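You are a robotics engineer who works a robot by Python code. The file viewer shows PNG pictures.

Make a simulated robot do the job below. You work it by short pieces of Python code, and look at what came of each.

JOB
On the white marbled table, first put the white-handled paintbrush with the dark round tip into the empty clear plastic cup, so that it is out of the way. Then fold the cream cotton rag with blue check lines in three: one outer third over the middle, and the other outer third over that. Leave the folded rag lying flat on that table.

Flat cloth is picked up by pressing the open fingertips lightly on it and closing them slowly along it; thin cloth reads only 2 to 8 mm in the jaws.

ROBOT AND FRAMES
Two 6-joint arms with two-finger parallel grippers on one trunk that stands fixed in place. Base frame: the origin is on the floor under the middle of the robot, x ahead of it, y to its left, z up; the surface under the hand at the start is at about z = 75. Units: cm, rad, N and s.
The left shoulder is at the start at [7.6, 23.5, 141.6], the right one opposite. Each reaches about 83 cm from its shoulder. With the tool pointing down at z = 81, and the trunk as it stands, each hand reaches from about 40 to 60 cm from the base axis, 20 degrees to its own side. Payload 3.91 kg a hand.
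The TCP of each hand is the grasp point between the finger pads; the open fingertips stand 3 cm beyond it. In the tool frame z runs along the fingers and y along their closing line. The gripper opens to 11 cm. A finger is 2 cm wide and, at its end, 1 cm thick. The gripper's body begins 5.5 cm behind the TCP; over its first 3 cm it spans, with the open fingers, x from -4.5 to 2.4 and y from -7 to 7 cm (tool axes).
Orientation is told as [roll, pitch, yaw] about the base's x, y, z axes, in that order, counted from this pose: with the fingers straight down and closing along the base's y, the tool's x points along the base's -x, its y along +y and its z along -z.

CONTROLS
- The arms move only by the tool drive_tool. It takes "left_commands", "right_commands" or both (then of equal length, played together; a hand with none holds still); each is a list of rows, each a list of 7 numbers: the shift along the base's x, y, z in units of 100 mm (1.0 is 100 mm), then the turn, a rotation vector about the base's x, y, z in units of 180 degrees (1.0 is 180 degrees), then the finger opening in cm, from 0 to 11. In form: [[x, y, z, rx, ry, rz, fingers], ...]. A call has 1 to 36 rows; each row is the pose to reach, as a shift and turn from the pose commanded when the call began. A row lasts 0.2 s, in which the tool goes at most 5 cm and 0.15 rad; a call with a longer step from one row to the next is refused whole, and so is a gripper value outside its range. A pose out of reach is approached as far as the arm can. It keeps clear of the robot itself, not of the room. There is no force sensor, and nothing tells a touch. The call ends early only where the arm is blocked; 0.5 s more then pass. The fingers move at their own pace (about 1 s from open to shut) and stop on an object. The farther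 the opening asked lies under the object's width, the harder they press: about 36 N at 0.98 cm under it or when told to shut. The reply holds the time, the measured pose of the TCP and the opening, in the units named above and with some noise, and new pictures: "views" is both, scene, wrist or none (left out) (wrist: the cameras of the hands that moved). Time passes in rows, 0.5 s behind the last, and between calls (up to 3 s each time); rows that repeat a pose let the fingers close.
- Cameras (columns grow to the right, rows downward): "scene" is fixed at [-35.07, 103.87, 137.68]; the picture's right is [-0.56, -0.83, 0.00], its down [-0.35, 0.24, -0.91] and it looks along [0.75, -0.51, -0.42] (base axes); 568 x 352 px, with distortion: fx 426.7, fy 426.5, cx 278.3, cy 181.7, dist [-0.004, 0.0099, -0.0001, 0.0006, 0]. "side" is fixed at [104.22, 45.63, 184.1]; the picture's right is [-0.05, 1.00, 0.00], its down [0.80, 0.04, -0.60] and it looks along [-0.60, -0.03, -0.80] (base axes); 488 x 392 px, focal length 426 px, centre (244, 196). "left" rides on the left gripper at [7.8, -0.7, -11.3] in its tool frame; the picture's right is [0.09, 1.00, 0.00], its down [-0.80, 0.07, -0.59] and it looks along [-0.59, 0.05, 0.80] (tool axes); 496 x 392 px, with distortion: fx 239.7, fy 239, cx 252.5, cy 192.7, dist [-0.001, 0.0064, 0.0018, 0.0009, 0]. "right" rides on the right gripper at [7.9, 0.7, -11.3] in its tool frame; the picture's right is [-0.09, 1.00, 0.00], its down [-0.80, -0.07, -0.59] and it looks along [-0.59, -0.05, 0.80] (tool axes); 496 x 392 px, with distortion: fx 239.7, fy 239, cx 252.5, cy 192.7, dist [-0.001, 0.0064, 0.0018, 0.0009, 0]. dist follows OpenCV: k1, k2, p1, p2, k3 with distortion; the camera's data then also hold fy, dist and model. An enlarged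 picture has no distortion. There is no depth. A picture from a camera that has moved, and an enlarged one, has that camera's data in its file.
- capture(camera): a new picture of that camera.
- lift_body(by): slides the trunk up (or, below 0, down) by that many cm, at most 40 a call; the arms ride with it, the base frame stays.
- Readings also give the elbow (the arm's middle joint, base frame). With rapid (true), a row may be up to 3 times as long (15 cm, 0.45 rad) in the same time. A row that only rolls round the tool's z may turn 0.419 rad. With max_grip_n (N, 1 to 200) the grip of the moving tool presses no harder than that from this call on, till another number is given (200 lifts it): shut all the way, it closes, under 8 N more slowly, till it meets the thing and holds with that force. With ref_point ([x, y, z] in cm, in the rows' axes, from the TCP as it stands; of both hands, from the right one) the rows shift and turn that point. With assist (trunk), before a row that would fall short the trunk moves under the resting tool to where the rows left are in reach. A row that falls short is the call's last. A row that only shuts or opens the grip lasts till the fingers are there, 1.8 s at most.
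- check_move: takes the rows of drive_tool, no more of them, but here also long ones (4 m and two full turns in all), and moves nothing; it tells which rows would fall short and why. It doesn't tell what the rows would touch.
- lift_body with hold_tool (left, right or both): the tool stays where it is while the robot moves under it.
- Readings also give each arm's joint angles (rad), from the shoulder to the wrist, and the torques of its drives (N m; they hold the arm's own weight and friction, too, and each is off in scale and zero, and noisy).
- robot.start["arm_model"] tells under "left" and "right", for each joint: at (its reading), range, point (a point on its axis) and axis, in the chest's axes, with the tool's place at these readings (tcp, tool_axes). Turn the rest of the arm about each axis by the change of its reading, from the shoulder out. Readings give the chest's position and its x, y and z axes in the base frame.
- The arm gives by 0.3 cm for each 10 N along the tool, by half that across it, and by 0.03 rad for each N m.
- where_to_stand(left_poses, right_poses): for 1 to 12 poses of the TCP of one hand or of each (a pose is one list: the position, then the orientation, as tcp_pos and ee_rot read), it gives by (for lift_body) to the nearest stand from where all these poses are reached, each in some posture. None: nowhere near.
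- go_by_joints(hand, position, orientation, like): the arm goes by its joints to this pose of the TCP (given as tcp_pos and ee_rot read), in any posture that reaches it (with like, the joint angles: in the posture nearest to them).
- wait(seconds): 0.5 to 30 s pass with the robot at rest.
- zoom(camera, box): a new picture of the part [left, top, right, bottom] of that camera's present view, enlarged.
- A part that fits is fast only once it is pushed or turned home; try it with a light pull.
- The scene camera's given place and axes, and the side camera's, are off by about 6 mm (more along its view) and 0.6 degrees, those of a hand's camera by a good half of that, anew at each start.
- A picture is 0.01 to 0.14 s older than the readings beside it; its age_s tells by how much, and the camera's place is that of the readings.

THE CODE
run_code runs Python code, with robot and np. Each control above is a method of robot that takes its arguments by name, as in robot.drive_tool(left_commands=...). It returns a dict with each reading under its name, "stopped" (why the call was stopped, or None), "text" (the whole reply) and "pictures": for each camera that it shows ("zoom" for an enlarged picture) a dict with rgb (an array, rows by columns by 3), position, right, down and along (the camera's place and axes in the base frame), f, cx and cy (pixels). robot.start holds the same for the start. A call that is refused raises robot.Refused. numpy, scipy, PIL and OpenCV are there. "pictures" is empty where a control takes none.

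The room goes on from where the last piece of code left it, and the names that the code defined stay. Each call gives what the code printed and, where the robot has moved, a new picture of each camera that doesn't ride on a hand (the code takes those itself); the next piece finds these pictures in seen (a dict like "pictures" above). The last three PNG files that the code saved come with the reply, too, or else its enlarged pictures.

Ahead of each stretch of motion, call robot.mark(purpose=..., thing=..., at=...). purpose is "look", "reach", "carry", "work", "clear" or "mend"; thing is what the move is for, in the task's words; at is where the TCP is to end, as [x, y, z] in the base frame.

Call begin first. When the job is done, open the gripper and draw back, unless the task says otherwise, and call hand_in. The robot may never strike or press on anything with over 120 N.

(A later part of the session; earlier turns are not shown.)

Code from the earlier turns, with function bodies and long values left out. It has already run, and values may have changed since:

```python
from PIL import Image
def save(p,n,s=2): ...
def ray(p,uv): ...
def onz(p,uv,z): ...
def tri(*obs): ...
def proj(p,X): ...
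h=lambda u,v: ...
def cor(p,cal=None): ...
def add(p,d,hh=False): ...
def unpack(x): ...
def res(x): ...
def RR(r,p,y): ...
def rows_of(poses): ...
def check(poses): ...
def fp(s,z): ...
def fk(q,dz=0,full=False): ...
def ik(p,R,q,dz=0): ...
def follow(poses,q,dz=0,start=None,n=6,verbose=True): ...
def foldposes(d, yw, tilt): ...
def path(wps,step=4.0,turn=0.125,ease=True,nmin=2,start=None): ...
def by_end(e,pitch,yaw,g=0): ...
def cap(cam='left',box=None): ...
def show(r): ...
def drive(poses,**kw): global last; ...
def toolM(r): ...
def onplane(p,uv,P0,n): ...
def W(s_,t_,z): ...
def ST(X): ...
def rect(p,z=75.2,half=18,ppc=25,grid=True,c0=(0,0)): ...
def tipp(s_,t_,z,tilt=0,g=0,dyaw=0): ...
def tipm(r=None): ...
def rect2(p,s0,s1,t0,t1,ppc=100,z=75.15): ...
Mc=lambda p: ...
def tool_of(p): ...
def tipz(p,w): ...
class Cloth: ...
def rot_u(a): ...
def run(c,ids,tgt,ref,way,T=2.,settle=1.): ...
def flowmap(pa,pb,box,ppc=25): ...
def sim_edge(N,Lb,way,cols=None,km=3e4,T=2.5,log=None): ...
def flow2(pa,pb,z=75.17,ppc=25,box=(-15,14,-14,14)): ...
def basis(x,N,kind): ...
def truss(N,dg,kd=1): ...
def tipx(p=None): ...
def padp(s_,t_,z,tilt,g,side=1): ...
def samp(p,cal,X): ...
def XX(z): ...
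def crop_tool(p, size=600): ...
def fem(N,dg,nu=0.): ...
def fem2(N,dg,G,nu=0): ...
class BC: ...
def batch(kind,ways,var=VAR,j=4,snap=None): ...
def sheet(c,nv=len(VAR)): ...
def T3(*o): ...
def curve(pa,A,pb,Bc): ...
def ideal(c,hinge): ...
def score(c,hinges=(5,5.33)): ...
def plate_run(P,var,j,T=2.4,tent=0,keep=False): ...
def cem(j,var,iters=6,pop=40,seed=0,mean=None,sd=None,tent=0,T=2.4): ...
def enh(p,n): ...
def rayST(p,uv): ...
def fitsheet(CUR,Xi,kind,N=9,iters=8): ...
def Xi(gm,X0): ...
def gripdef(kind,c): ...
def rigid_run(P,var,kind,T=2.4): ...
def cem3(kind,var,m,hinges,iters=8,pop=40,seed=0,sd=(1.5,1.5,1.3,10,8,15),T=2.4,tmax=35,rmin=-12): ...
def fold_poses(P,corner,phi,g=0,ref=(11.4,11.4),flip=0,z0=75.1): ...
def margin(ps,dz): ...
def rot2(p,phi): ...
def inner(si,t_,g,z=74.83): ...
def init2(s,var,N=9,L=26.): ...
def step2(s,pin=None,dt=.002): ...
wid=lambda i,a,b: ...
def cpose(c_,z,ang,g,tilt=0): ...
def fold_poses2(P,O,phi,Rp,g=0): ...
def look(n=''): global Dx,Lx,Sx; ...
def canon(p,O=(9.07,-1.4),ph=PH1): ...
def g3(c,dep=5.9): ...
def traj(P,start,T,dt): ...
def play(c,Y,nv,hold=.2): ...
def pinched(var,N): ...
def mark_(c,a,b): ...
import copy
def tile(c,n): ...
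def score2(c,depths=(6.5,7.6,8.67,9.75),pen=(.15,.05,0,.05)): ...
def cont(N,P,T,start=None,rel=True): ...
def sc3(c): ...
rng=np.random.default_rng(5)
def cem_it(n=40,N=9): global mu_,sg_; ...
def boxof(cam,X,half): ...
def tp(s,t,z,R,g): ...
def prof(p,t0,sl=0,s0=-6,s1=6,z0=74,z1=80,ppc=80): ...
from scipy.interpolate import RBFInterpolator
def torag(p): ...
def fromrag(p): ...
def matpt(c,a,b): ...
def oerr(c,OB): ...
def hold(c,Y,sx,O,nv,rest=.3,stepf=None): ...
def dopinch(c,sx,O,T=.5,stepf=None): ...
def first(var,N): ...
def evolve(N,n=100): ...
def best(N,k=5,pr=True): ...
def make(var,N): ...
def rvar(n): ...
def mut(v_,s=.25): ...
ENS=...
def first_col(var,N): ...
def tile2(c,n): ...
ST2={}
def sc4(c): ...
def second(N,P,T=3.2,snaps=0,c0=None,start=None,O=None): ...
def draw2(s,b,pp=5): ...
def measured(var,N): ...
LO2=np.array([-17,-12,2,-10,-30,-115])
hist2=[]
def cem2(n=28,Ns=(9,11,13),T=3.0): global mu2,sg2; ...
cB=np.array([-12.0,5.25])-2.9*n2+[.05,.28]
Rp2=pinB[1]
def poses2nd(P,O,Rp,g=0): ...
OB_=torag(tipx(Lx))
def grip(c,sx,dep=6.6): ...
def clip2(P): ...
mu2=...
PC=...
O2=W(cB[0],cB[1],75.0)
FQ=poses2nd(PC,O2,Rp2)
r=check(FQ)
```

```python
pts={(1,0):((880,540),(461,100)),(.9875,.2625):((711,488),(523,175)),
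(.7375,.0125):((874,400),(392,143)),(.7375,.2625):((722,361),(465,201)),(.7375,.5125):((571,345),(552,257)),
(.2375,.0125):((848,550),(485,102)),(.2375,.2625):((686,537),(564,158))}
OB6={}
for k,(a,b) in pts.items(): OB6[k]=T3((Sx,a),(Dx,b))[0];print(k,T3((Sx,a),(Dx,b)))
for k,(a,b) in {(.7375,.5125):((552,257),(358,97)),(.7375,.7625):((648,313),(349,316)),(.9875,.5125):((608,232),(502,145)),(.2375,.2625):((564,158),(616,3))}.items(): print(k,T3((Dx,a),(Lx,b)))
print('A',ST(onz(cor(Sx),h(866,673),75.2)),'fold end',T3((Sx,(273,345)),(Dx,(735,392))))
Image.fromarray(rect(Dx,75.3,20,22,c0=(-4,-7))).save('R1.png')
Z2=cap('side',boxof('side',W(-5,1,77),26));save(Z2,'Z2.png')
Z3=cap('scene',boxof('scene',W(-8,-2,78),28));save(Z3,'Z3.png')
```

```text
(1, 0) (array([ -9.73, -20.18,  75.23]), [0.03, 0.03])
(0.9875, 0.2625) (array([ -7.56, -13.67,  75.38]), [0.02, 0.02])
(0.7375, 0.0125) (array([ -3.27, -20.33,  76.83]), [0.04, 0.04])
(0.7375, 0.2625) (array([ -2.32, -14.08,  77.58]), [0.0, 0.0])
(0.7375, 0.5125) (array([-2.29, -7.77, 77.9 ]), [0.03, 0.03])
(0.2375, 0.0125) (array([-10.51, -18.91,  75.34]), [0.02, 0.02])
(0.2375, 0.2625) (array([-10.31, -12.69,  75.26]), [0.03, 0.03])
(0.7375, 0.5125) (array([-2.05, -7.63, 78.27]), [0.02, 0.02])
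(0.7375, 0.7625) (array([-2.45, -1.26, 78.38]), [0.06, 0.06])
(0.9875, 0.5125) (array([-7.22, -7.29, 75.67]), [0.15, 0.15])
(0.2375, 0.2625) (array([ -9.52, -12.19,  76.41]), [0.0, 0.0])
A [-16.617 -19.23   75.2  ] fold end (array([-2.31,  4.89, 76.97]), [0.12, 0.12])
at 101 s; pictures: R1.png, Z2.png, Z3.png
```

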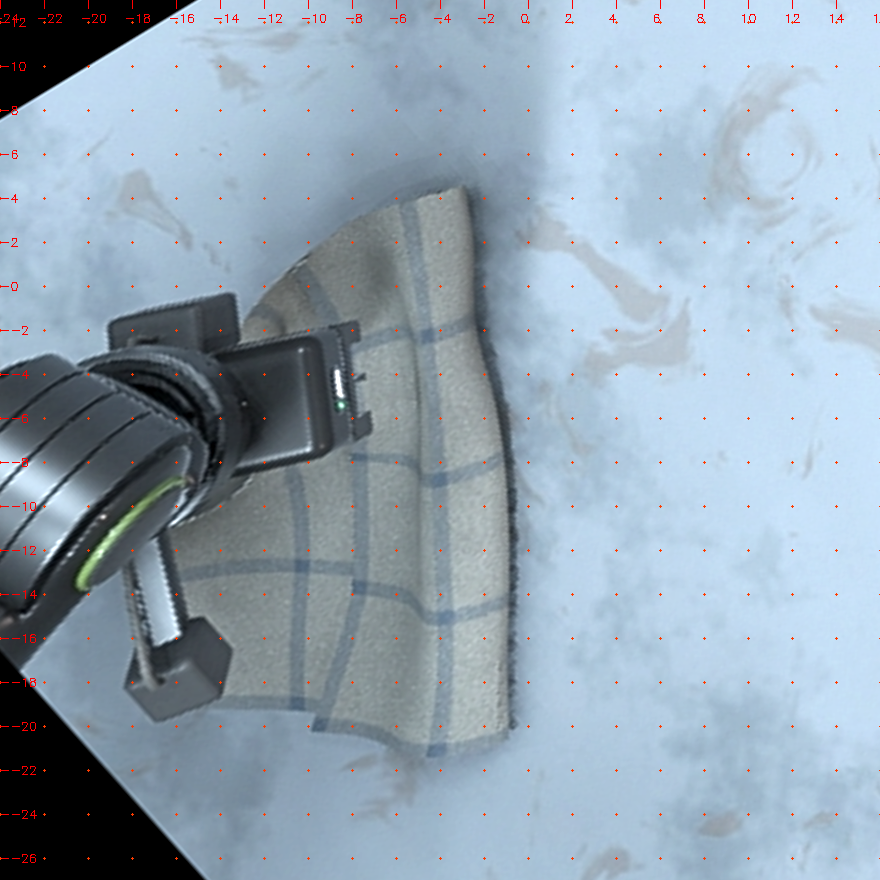

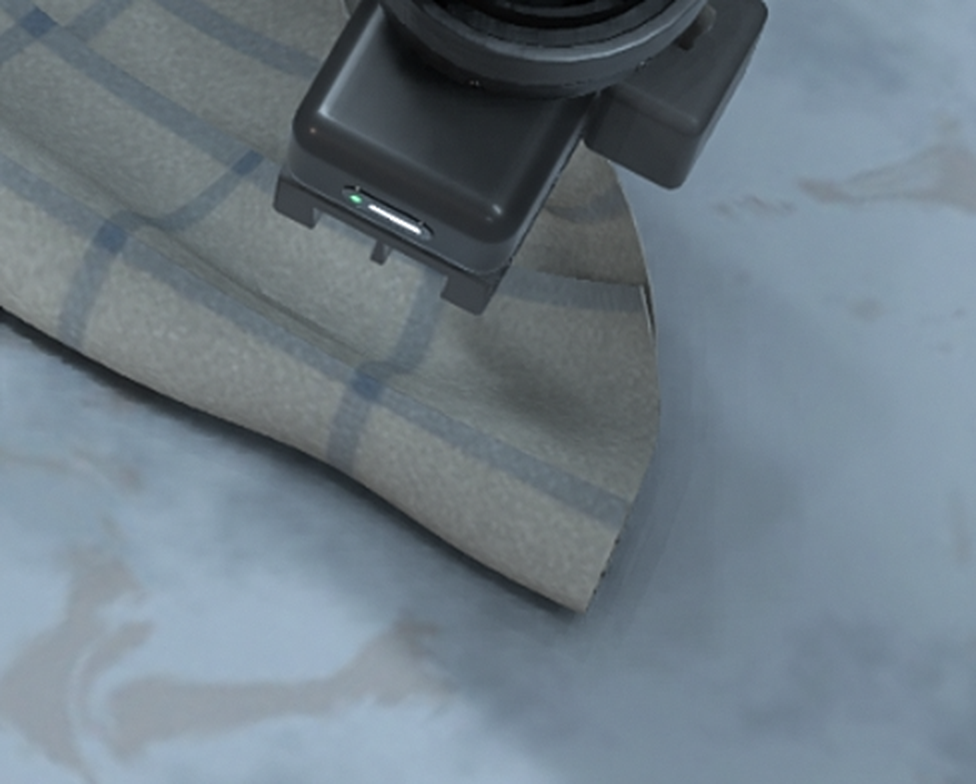

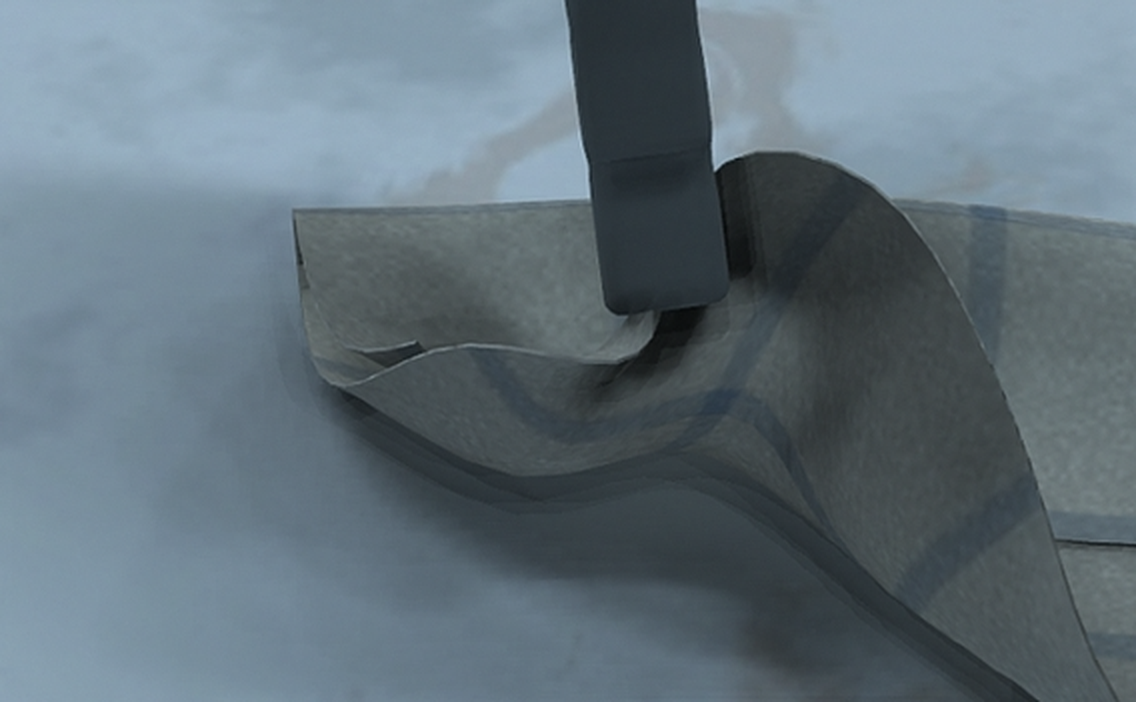

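```python
OB6[(.7375,.7625)]=np.array([-2.45,-1.26,78.3]);OB6[(.9875,.5125)]=np.array([-7.3,-7.35,75.55]);OB6[(0,0)]=np.array([-16.6,-19.2,75.2]);OB6[(.625,1)]=np.array([-2.3,4.9,76.6])
def grip2(c):
    p=c.x0[:,0]+13;q=13-c.x0[:,1];ids=np.where((p<c.h+.01)&(q<c.h+.01))[0]
    return ids,np.outer(q[ids]-.6,[-.7071,-.7071,0])+np.outer(2.2-p[ids],[0,0,1])
tipnow=torag(tipx(Lx))-OB_;START=np.r_[-tipnow[0],tipnow[1],tipnow[2],14,-10,-63];print(START)
ST3={}
for N in ENS:
    c=tile2(ST2[N],1);Y=traj(np.array([[PC[0],START]]),np.zeros(6),1.7,c.dt);hold(c,Y,-1,OB_,c.B,rest=.1)
    c.ids,c.loc=grip2(c);x0=c.x[c.ids].copy();d=copy.deepcopy(c);hold(d,Y[:,-1:],-1,OB_,c.B,rest=0);tg=d.x[c.ids];n=int(.6/c.dt)
    for k in range(n): c.step((c.ids,x0+(tg-x0)*(k+1)/n),c.dt)
    hold(c,Y[:,-1:],-1,OB_,c.B,rest=.2);e0=oerr(c,OB6)
    for it in range(2):
        for b in range(c.B):
            K=list(OB6)+[(0,1)];R_=np.array([(torag(OB6[k])-matpt(c,*k)[:,b])[:2] for k in OB6]+[[0,0]])
            c.x[:,:2,b]+=RBFInterpolator(np.array(K),R_,smoothing=3e-2)((c.x0[:,:2]+13)/26).astype('f')
        c.damp=15;hold(c,Y[:,-1:],-1,OB_,c.B,rest=.3);c.damp=2
    hold(c,Y[:,-1:],-1,OB_,c.B,rest=.3);ST3[N]=c;print(N,e0.round(2),oerr(c,OB6).round(2))
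def go3(N,P,T=2.6,snaps=0): return second(N,P,T,snaps,c0=ST3[N],start=START)
def off(s,t,z): 
    d=torag((s,t,z))-OB_;return [-d[0],d[1],d[2]]
print(np.round(off(-4,4.2,78.5),1))
mu3=np.array([[-8.5,-4.5,5.2,22,-8,-60],[-11,-.5,5,28,-8,-58],[-7,2,3.8,33,-8,-55]],float)
ims=[]
for N in ENS:
    c=go3(N,mu3[None],snaps=6);print(N,sc4(c).round(2),c.x[:,2].max(0).round(1));ims.append(np.hstack([np.vstack([draw2(ST3[N],b) for b in range(2)]),c.im]))
Image.fromarray(np.vstack(ims)).save('simC.png')
```

```text
[ -3.636  -4.994   4.54   14.    -10.    -63.   ]
9 [2.78 2.92] [1.92 2.24]
11 [2.82 3.32] [1.5  1.24]
13 [1.89 1.99] [1.   0.91]
[-5.9  2.   3.3]
9 [2.59 2.47] [3.9 2.7]
11 [1.67 2.09] [3.  2.9]
13 [3.18 2.62] [2.5 2.5]
at 101 s; pictures: simC.png
```

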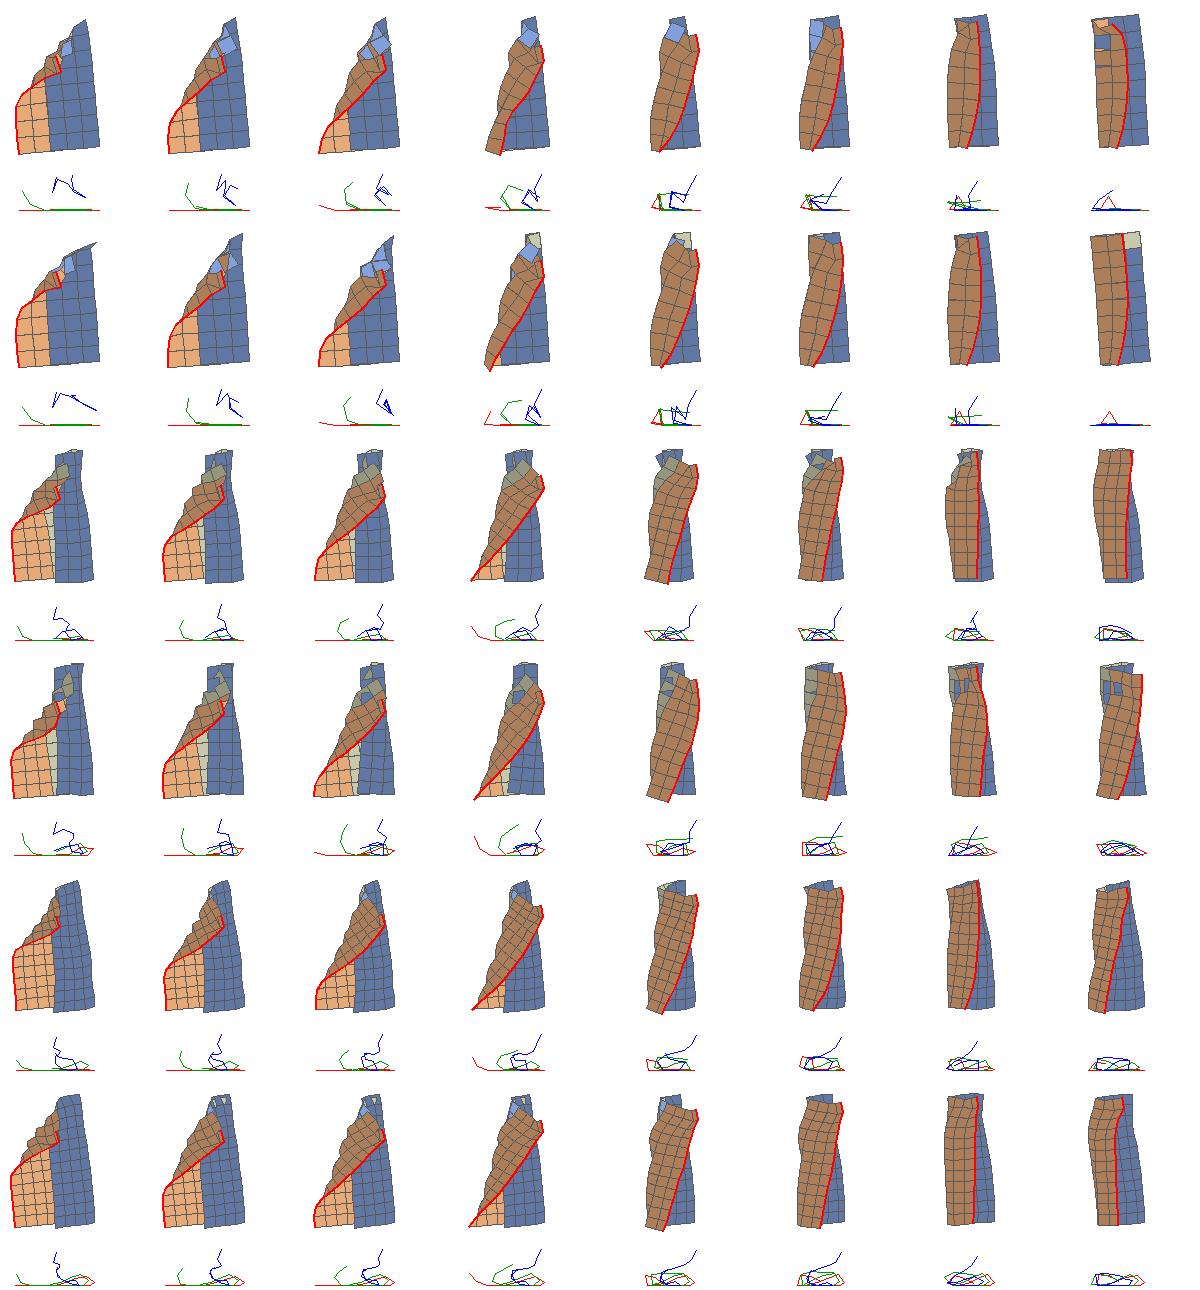

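```python
sg3=np.array([[2,2,1.3,6,7,12],[1.8,2,1.2,6,7,12],[1.3,1,.2,4,5,8]],float);mu3=np.array([[-9,-4,5.5,22,-8,-60],[-12.5,0,5,28,-8,-58],[-8.5,2,3.9,33,-8,-55]],float)
LO2[0]=-19
def cem3(n=30,Ns=(9,11,13),T=2.6):
    global mu3,sg3
    P=clip2(mu3+sg3*rng.standard_normal((n,)+mu3.shape));P[0]=mu3
    e=np.hstack([sc4(go3(N,P,T=T)).reshape(n,-1) for N in Ns]);m=e@np.array([.5,.5,1,1,1,1])/5;o=np.argsort(m)[:max(5,n//5)]
    hist2.append((P,e));print('mean path',e[0].round(2),'best',e[o[0]].round(2),m[o].mean().round(2))
    mu3=P[o].mean(0);sg3=.75*sg3+.25*P[o].std(0)
cem3();cem3();print(mu3.round(1))
```

```text
mean path [2.29 2.35 2.44 3.02 2.58 2.52] best [2.42 2.51 1.4  1.31 2.29 2.31] 2.22
mean path [2.3  2.1  2.6  3.03 2.96 2.33] best [2.27 2.31 1.45 2.32 1.39 1.61] 1.95
[[ -8.8  -2.2   5.8  23.6  -9.  -63.9]
 [-12.2   1.    5.3  25.4  -0.5 -59.2]
 [ -8.3   2.7   4.   31.5  -8.8 -47.7]]
at 101 s; pictures: none, as the robot has not moved
```

```python
cem3();cem3();print(mu3.round(1));print(sg3.round(1))
ims=[]
for N in ENS:
    c=go3(N,mu3[None],snaps=6);print(N,sc4(c).round(2),c.x[:,2].max(0).round(1));ims.append(np.hstack([np.vstack([draw2(ST3[N],b) for b in range(2)]),c.im]))
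Image.fromarray(np.vstack(ims)).save('simC.png')
```

```text
mean path [2.32 2.44 1.59 2.2  2.9  2.52] best [2.21 2.66 1.74 1.06 1.96 1.83] 2.03
mean path [2.52 2.45 1.72 2.22 2.79 2.23] best [2.49 2.09 1.35 1.1  1.18 2.17] 1.9
[[ -7.4  -1.2   5.7  21.7 -10.9 -57.3]
 [-10.9   2.5   5.6  20.4  -4.9 -61.6]
 [ -9.    2.5   3.9  31.   -6.3 -45.3]]
[[2.1 1.4 1.1 4.5 7.4 9.5]
 [2.  1.8 1.  5.6 4.8 9.4]
 [1.  0.9 0.1 3.  3.8 6.3]]
9 [2.36 2.46] [3.1 3.3]
11 [1.22 2.53] [2.8 3. ]
13 [1.79 1.54] [2.4 2.6]
at 101 s; pictures: simC.png
```

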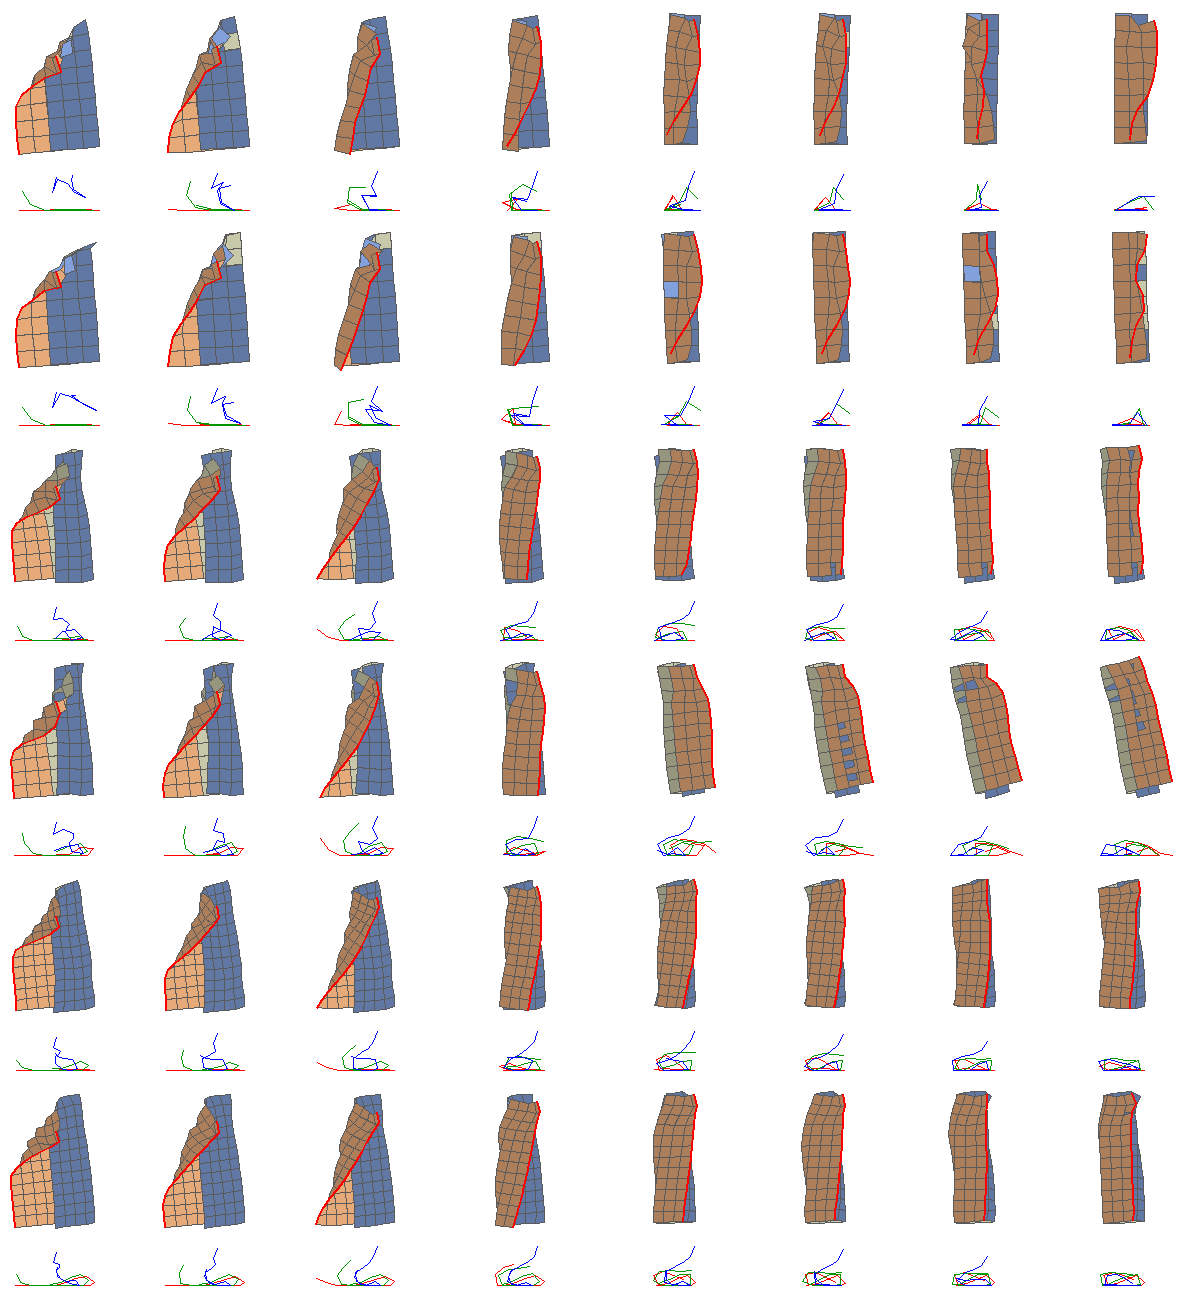

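```python
PD=np.array([[-7.3,-2.0,5.4,20,-9,-60],[-10.4,1.3,5.3,25,-6,-58]],float)
FQ=poses2nd(PD,O2,Rp2)
for p in FQ: print(ST(p[0]+p[1].apply([0,0,-3])).round(1))
pp=path(FQ,step=2.2,turn=.135)
r=check(pp)
if 'every row is in reach' in r['text']:
    robot.mark(purpose="work",thing="cream cotton rag, fold the other outer third over the first",at=[float(x) for x in FQ[-1][0].round(1)])
    drive(pp);look()
```

```text
[-3.1  0.4 80.4]
[ 0.3  3.3 80.3]
every row is in reach
stopped None t 102.2 tcp [37.09, 63.56, 83.23] rot [25.7  0.3 56.8] w 0.2 
 cmd [37.34 63.79 83.  ] [25.7  0.1 56.8] q [0.227, 0.813, 0.0, 1.054, 0.454, -1.712, 0.675] tq [12.65, 15.84, -0.76, 4.8, -0.15, -0.21, -0.02] chest [0.47, 0.42, 129.03]
[ 0.28  2.95 80.44]
at 102 s; pictures: scene, side, Sa.png, Da.png, La.png
```

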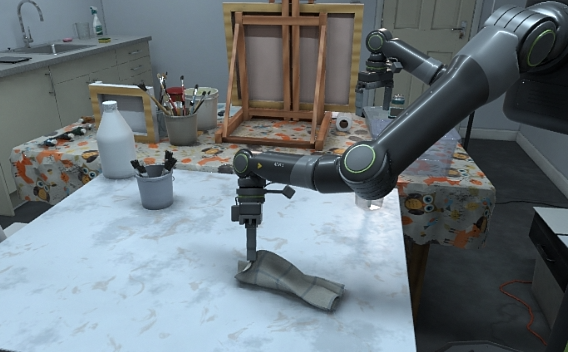

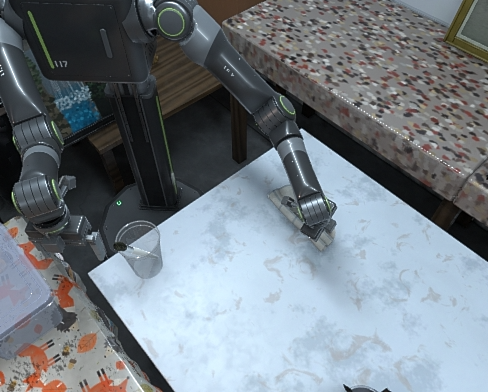

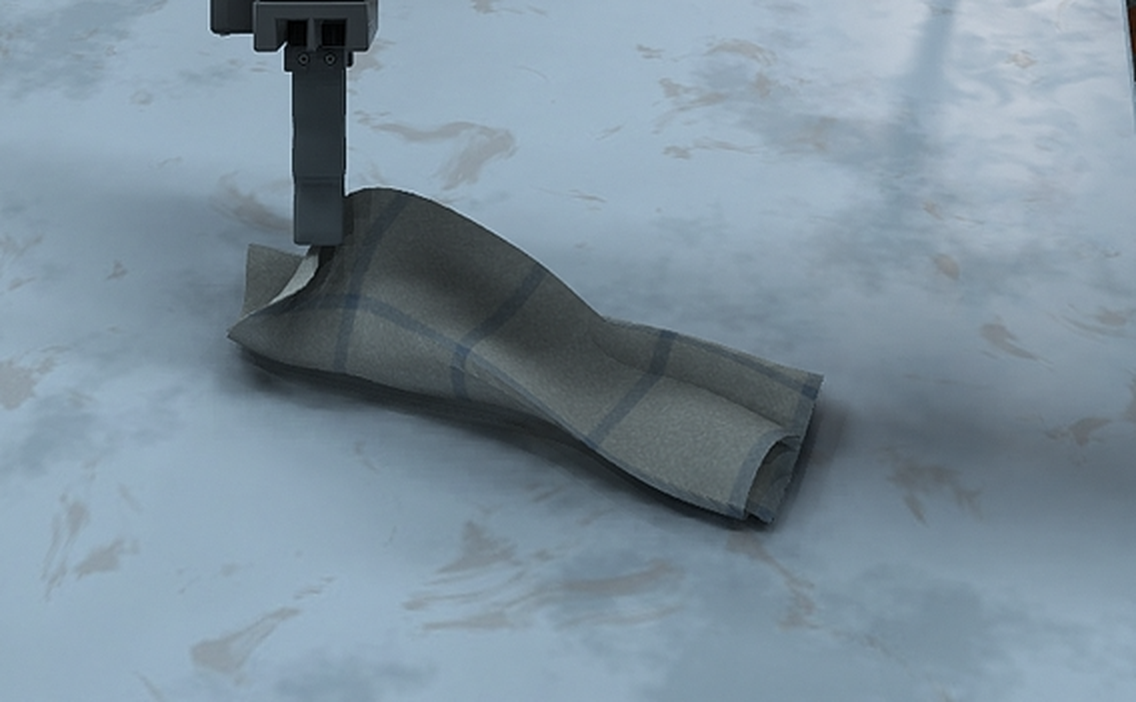

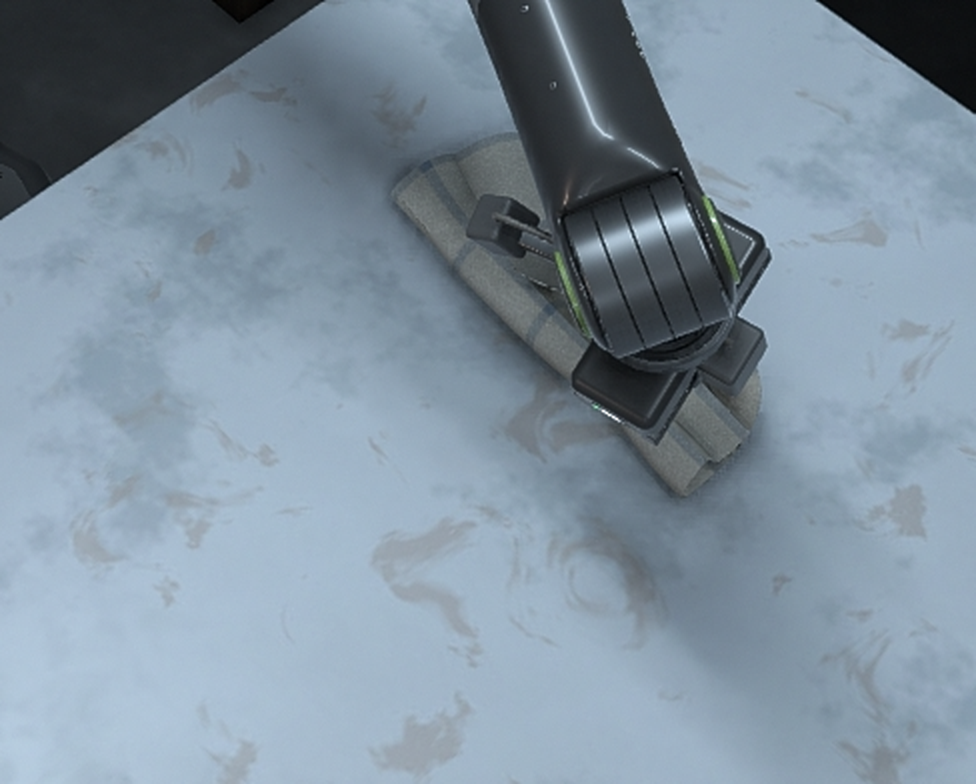

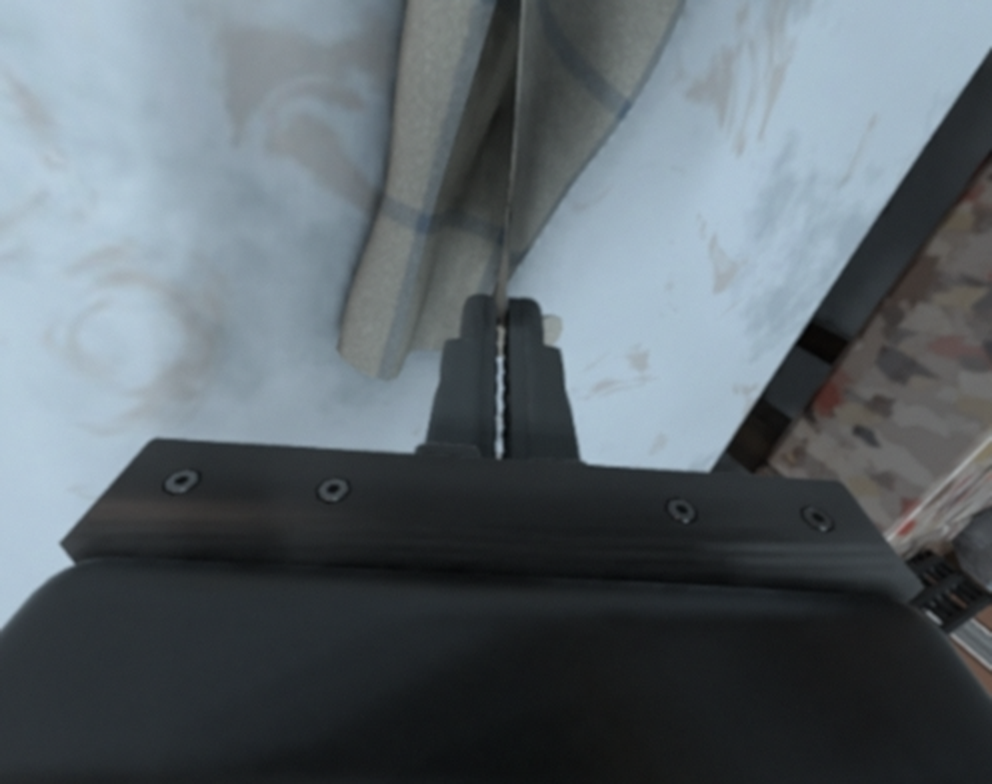

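```python
Z1=cap('scene',boxof('scene',W(-5,-13,77),24));save(Z1,'Z1.png')
Z3=cap('scene',boxof('scene',W(-3,3,78),26));save(Z3,'Z3.png')
Z2=cap('side',boxof('side',W(-2,5,77),22));Z4=cap('side',boxof('side',W(-5,-14,77),22))
Image.fromarray(np.hstack([Z2['rgb'],Z4['rgb']])).resize((1464,588),Image.LANCZOS).point(lambda a:min(255,int(a*1.5))).save('Z2.png')
for k,(a,b) in {'x(.7375,0)':((810,390),(425,166)),'fold near end':((822,376),(394,192)),'x(.7375,b1)':((668,335),(482,240)),'fold far end':((249,245),(700,478))}.items(): print(k,T3((Sx,a),(Dx,b)))
print('hem near A',T3((Sx,(795,441)),(Dx,(455,154))))
print('x(.2375,b2)',T3((Sx,(462,352)),(Lx,(622,107))))
print('x(.7375,b3)',T3((Dx,(628,385)),(Lx,(423,222))), ST(onz(cor(Lx),h(423,222),77.9)), ST(onz(cor(Lx),h(388,378),77.9)),ST(onz(cor(Lx),h(338,350),76.2)))
```

```text
x(.7375,0) (array([ -3.13, -17.71,  77.01]), [0.01, 0.01])
fold near end (array([ -1.  , -18.32,  76.07]), [0.04, 0.04])
x(.7375,b1) (array([ -0.8 , -11.72,  77.54]), [0.11, 0.11])
fold far end (array([ 3.81,  6.87, 77.63]), [0.02, 0.02])
hem near A (array([ -5.47, -17.15,  76.32]), [0.12, 0.12])
x(.2375,b2) (array([-3.93, -3.46, 78.49]), [0.06, 0.06])
x(.7375,b3) (array([ 2.26,  0.67, 78.28]), [0.23, 0.23]) [ 2.354  0.68  77.9  ] [ 3.262  6.7   77.9  ] [ 4.792  6.291 76.2  ]
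at 102 s; pictures: Z1.png, Z3.png, Z2.png
```

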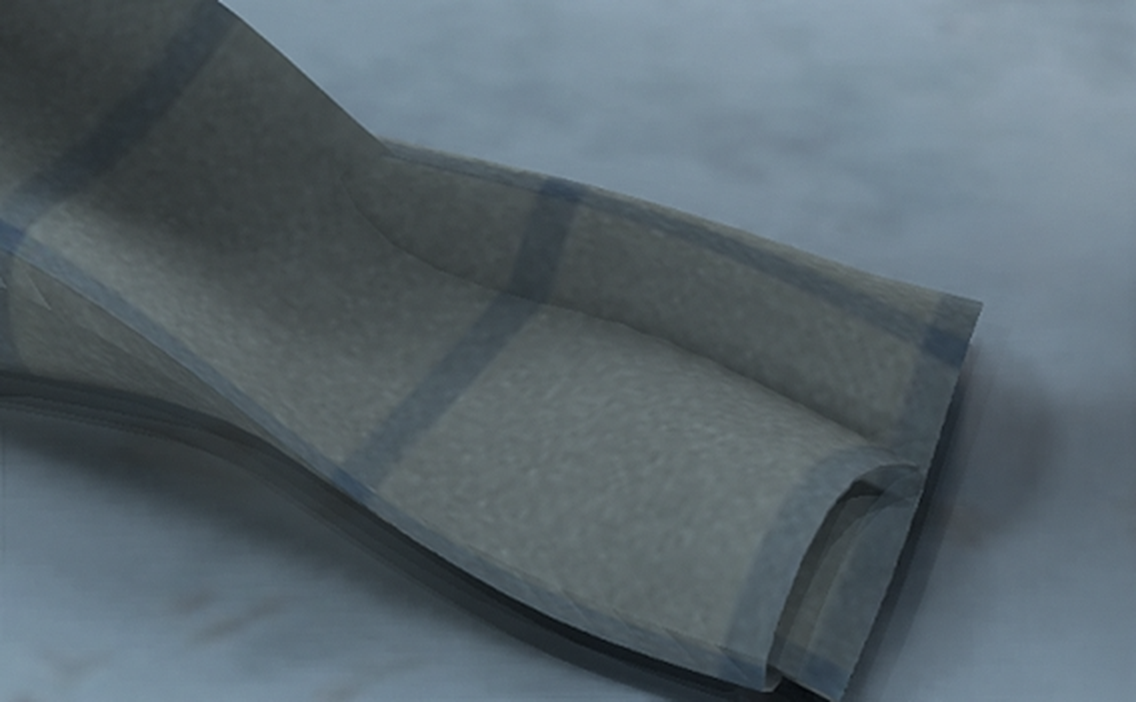

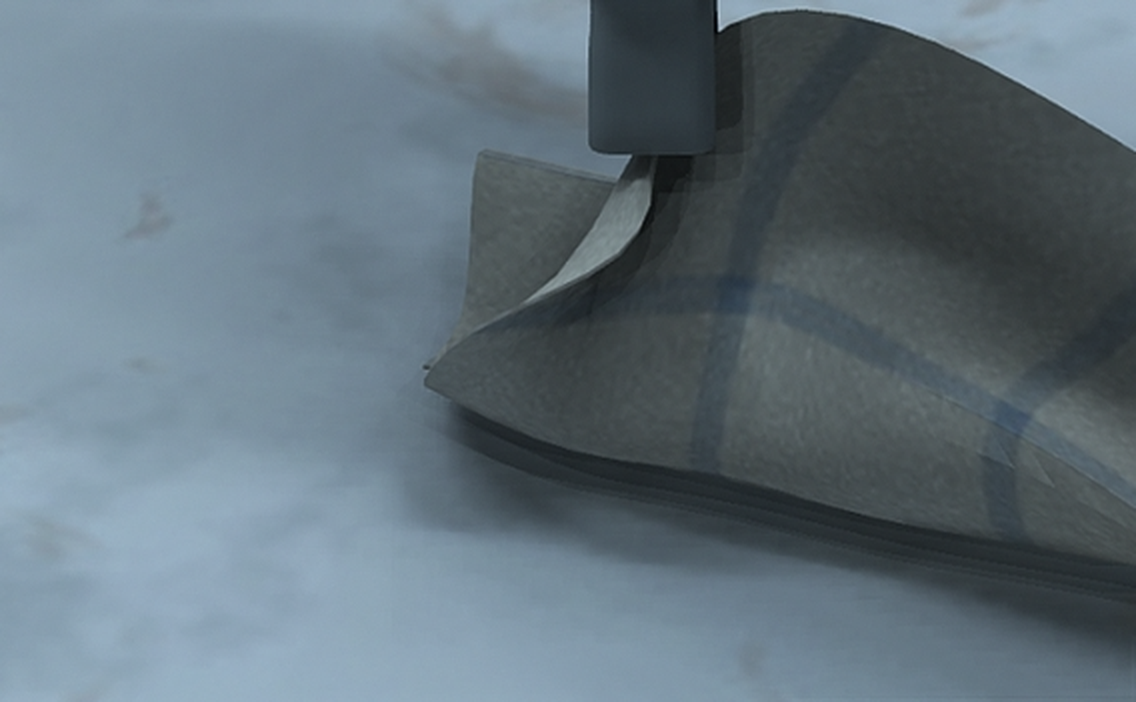

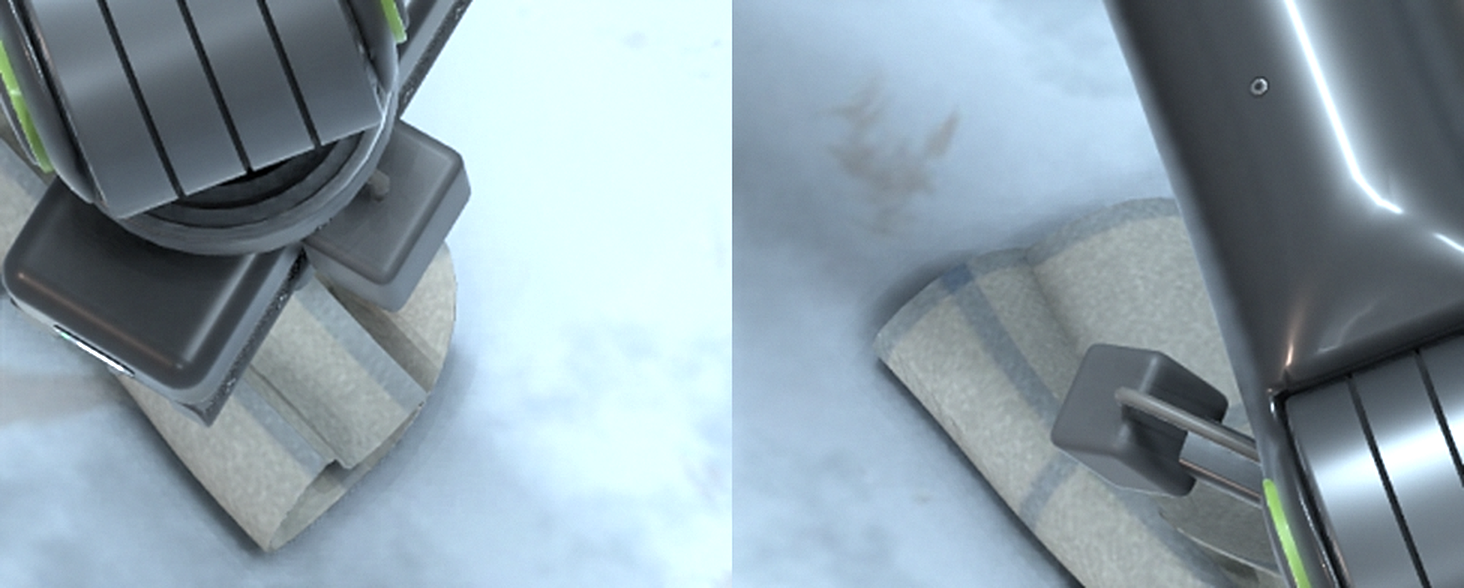

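```python
def offc(s,t,z):
    d=rot2(np.array([s,t])-cB,7);return [-d[0],d[1],z-75.0]
for tl in (44,40,36):
    PE=np.array([offc(1.3,4.0,79.4)+[(25+tl)/2+2,-5,-57],offc(2.1,4.5,78.7)+[tl,-4,-55]])
    FQ=poses2nd(PE,O2,Rp2);pp=path(FQ,step=1.2,turn=.1)
    r=check(pp)
    if 'every row is in reach' in r['text']:
        print(tl,PE.round(1))
        robot.mark(purpose="work",thing="cream cotton rag, fold the other outer third over the first",at=[float(x) for x in FQ[-1][0].round(1)])
        drive(pp);look();break
```

```text
every row is in reach
44 [[-11.3   2.1   4.4  36.5  -5.  -57. ]
 [-12.    2.7   3.7  44.   -4.  -55. ]]
stopped None t 103.4 tcp [39.85, 62.82, 81.0] rot [44.2 -3.3 51.8] w 0.2 
 cmd [39.94 62.97 80.85] [44.  -3.4 52. ] q [0.426, 0.62, 0.0, 0.747, -0.066, -1.689, 0.621] tq [16.44, 13.33, -0.87, 5.38, -0.42, -0.42, -0.06] chest [0.53, 0.35, 128.99]
[ 2.1   4.19 78.82]
at 104 s; pictures: scene, side, Sa.png, Da.png, La.png
```

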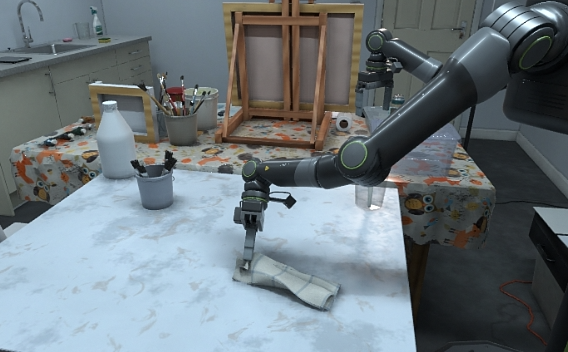

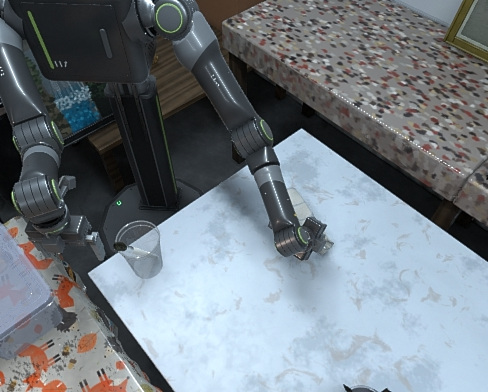

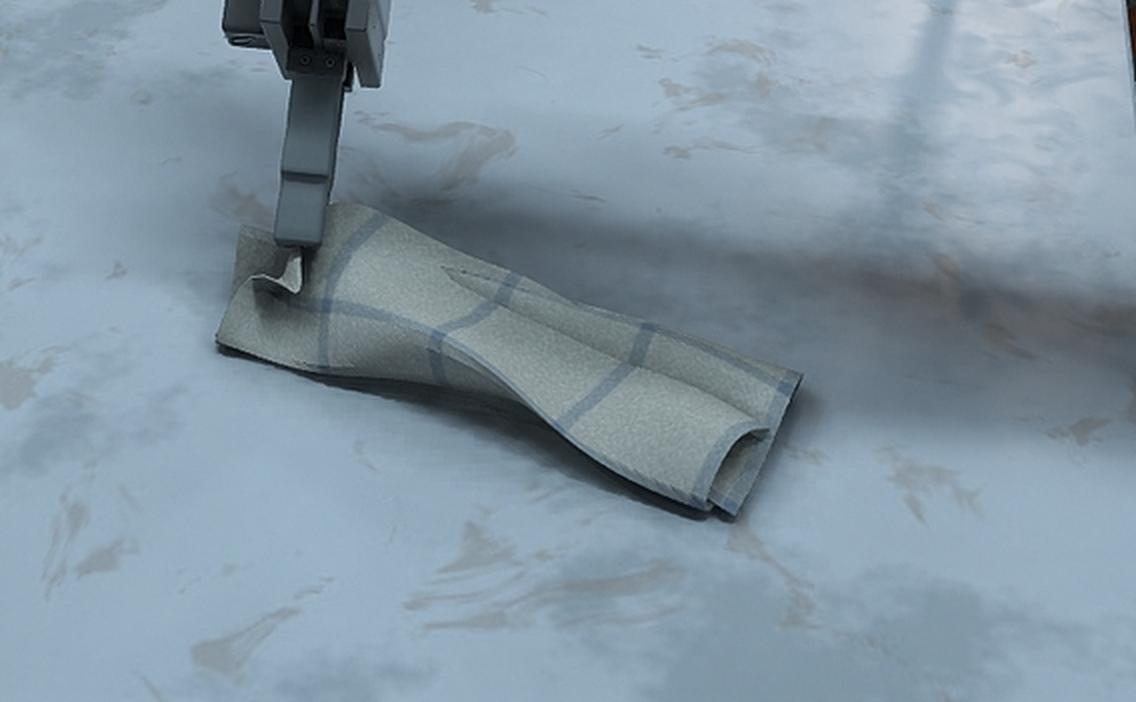

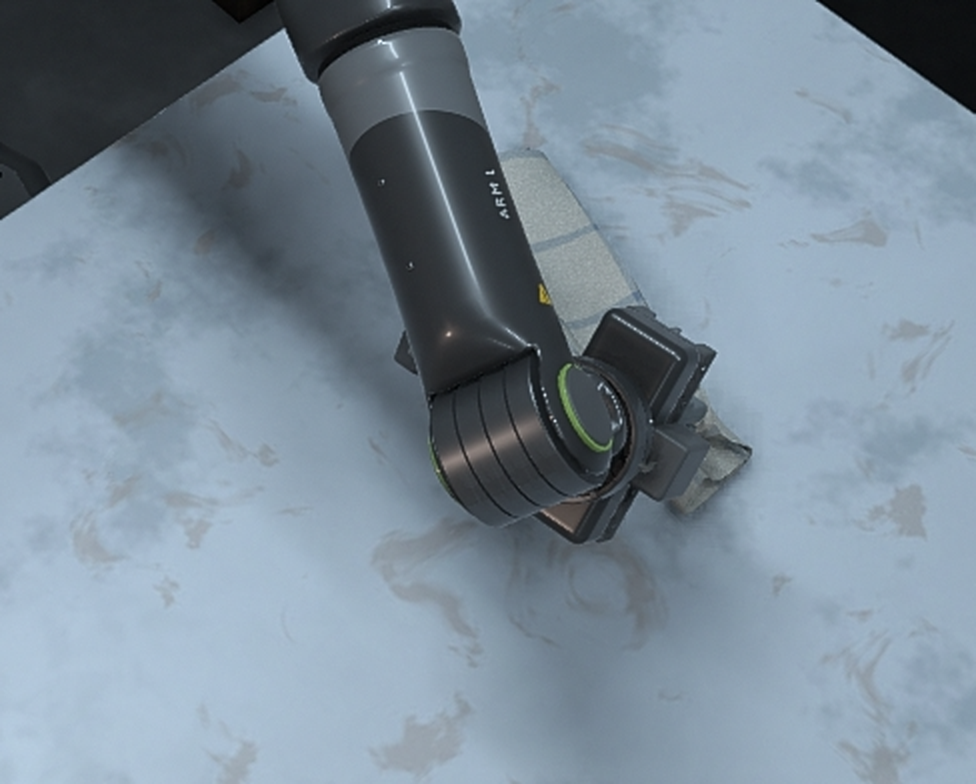

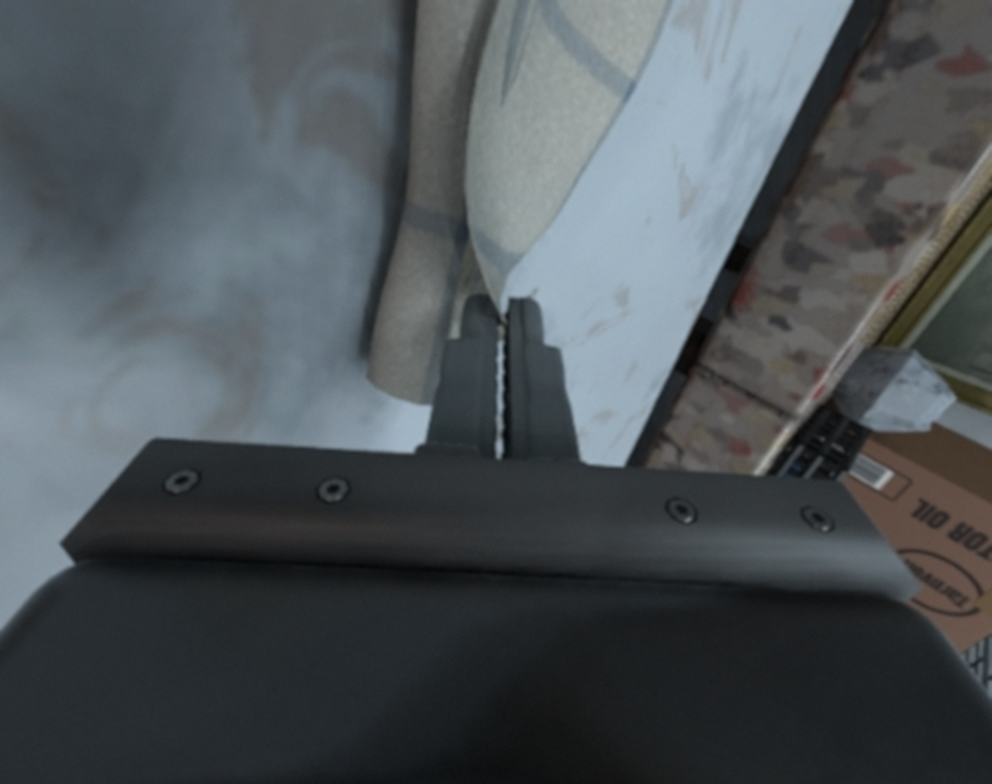

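```python
def bright(p,name,g=1.4,s=2):
    im=Image.fromarray(np.clip(p['rgb'].astype(float)*g,0,255).astype('uint8'));im.resize((im.width*s,im.height*s),Image.LANCZOS).save(name)
Z1=cap('scene',boxof('scene',W(-3,-9,77),24));bright(Z1,'Z1.png')
Z3=cap('scene',boxof('scene',W(0,3,78),24));bright(Z3,'Z3.png')
Z2=cap('left',[170,0,360,150]);bright(Z2,'Z2.png',1.2)
```

```text
at 104 s; pictures: Z1.png, Z3.png, Z2.png
```

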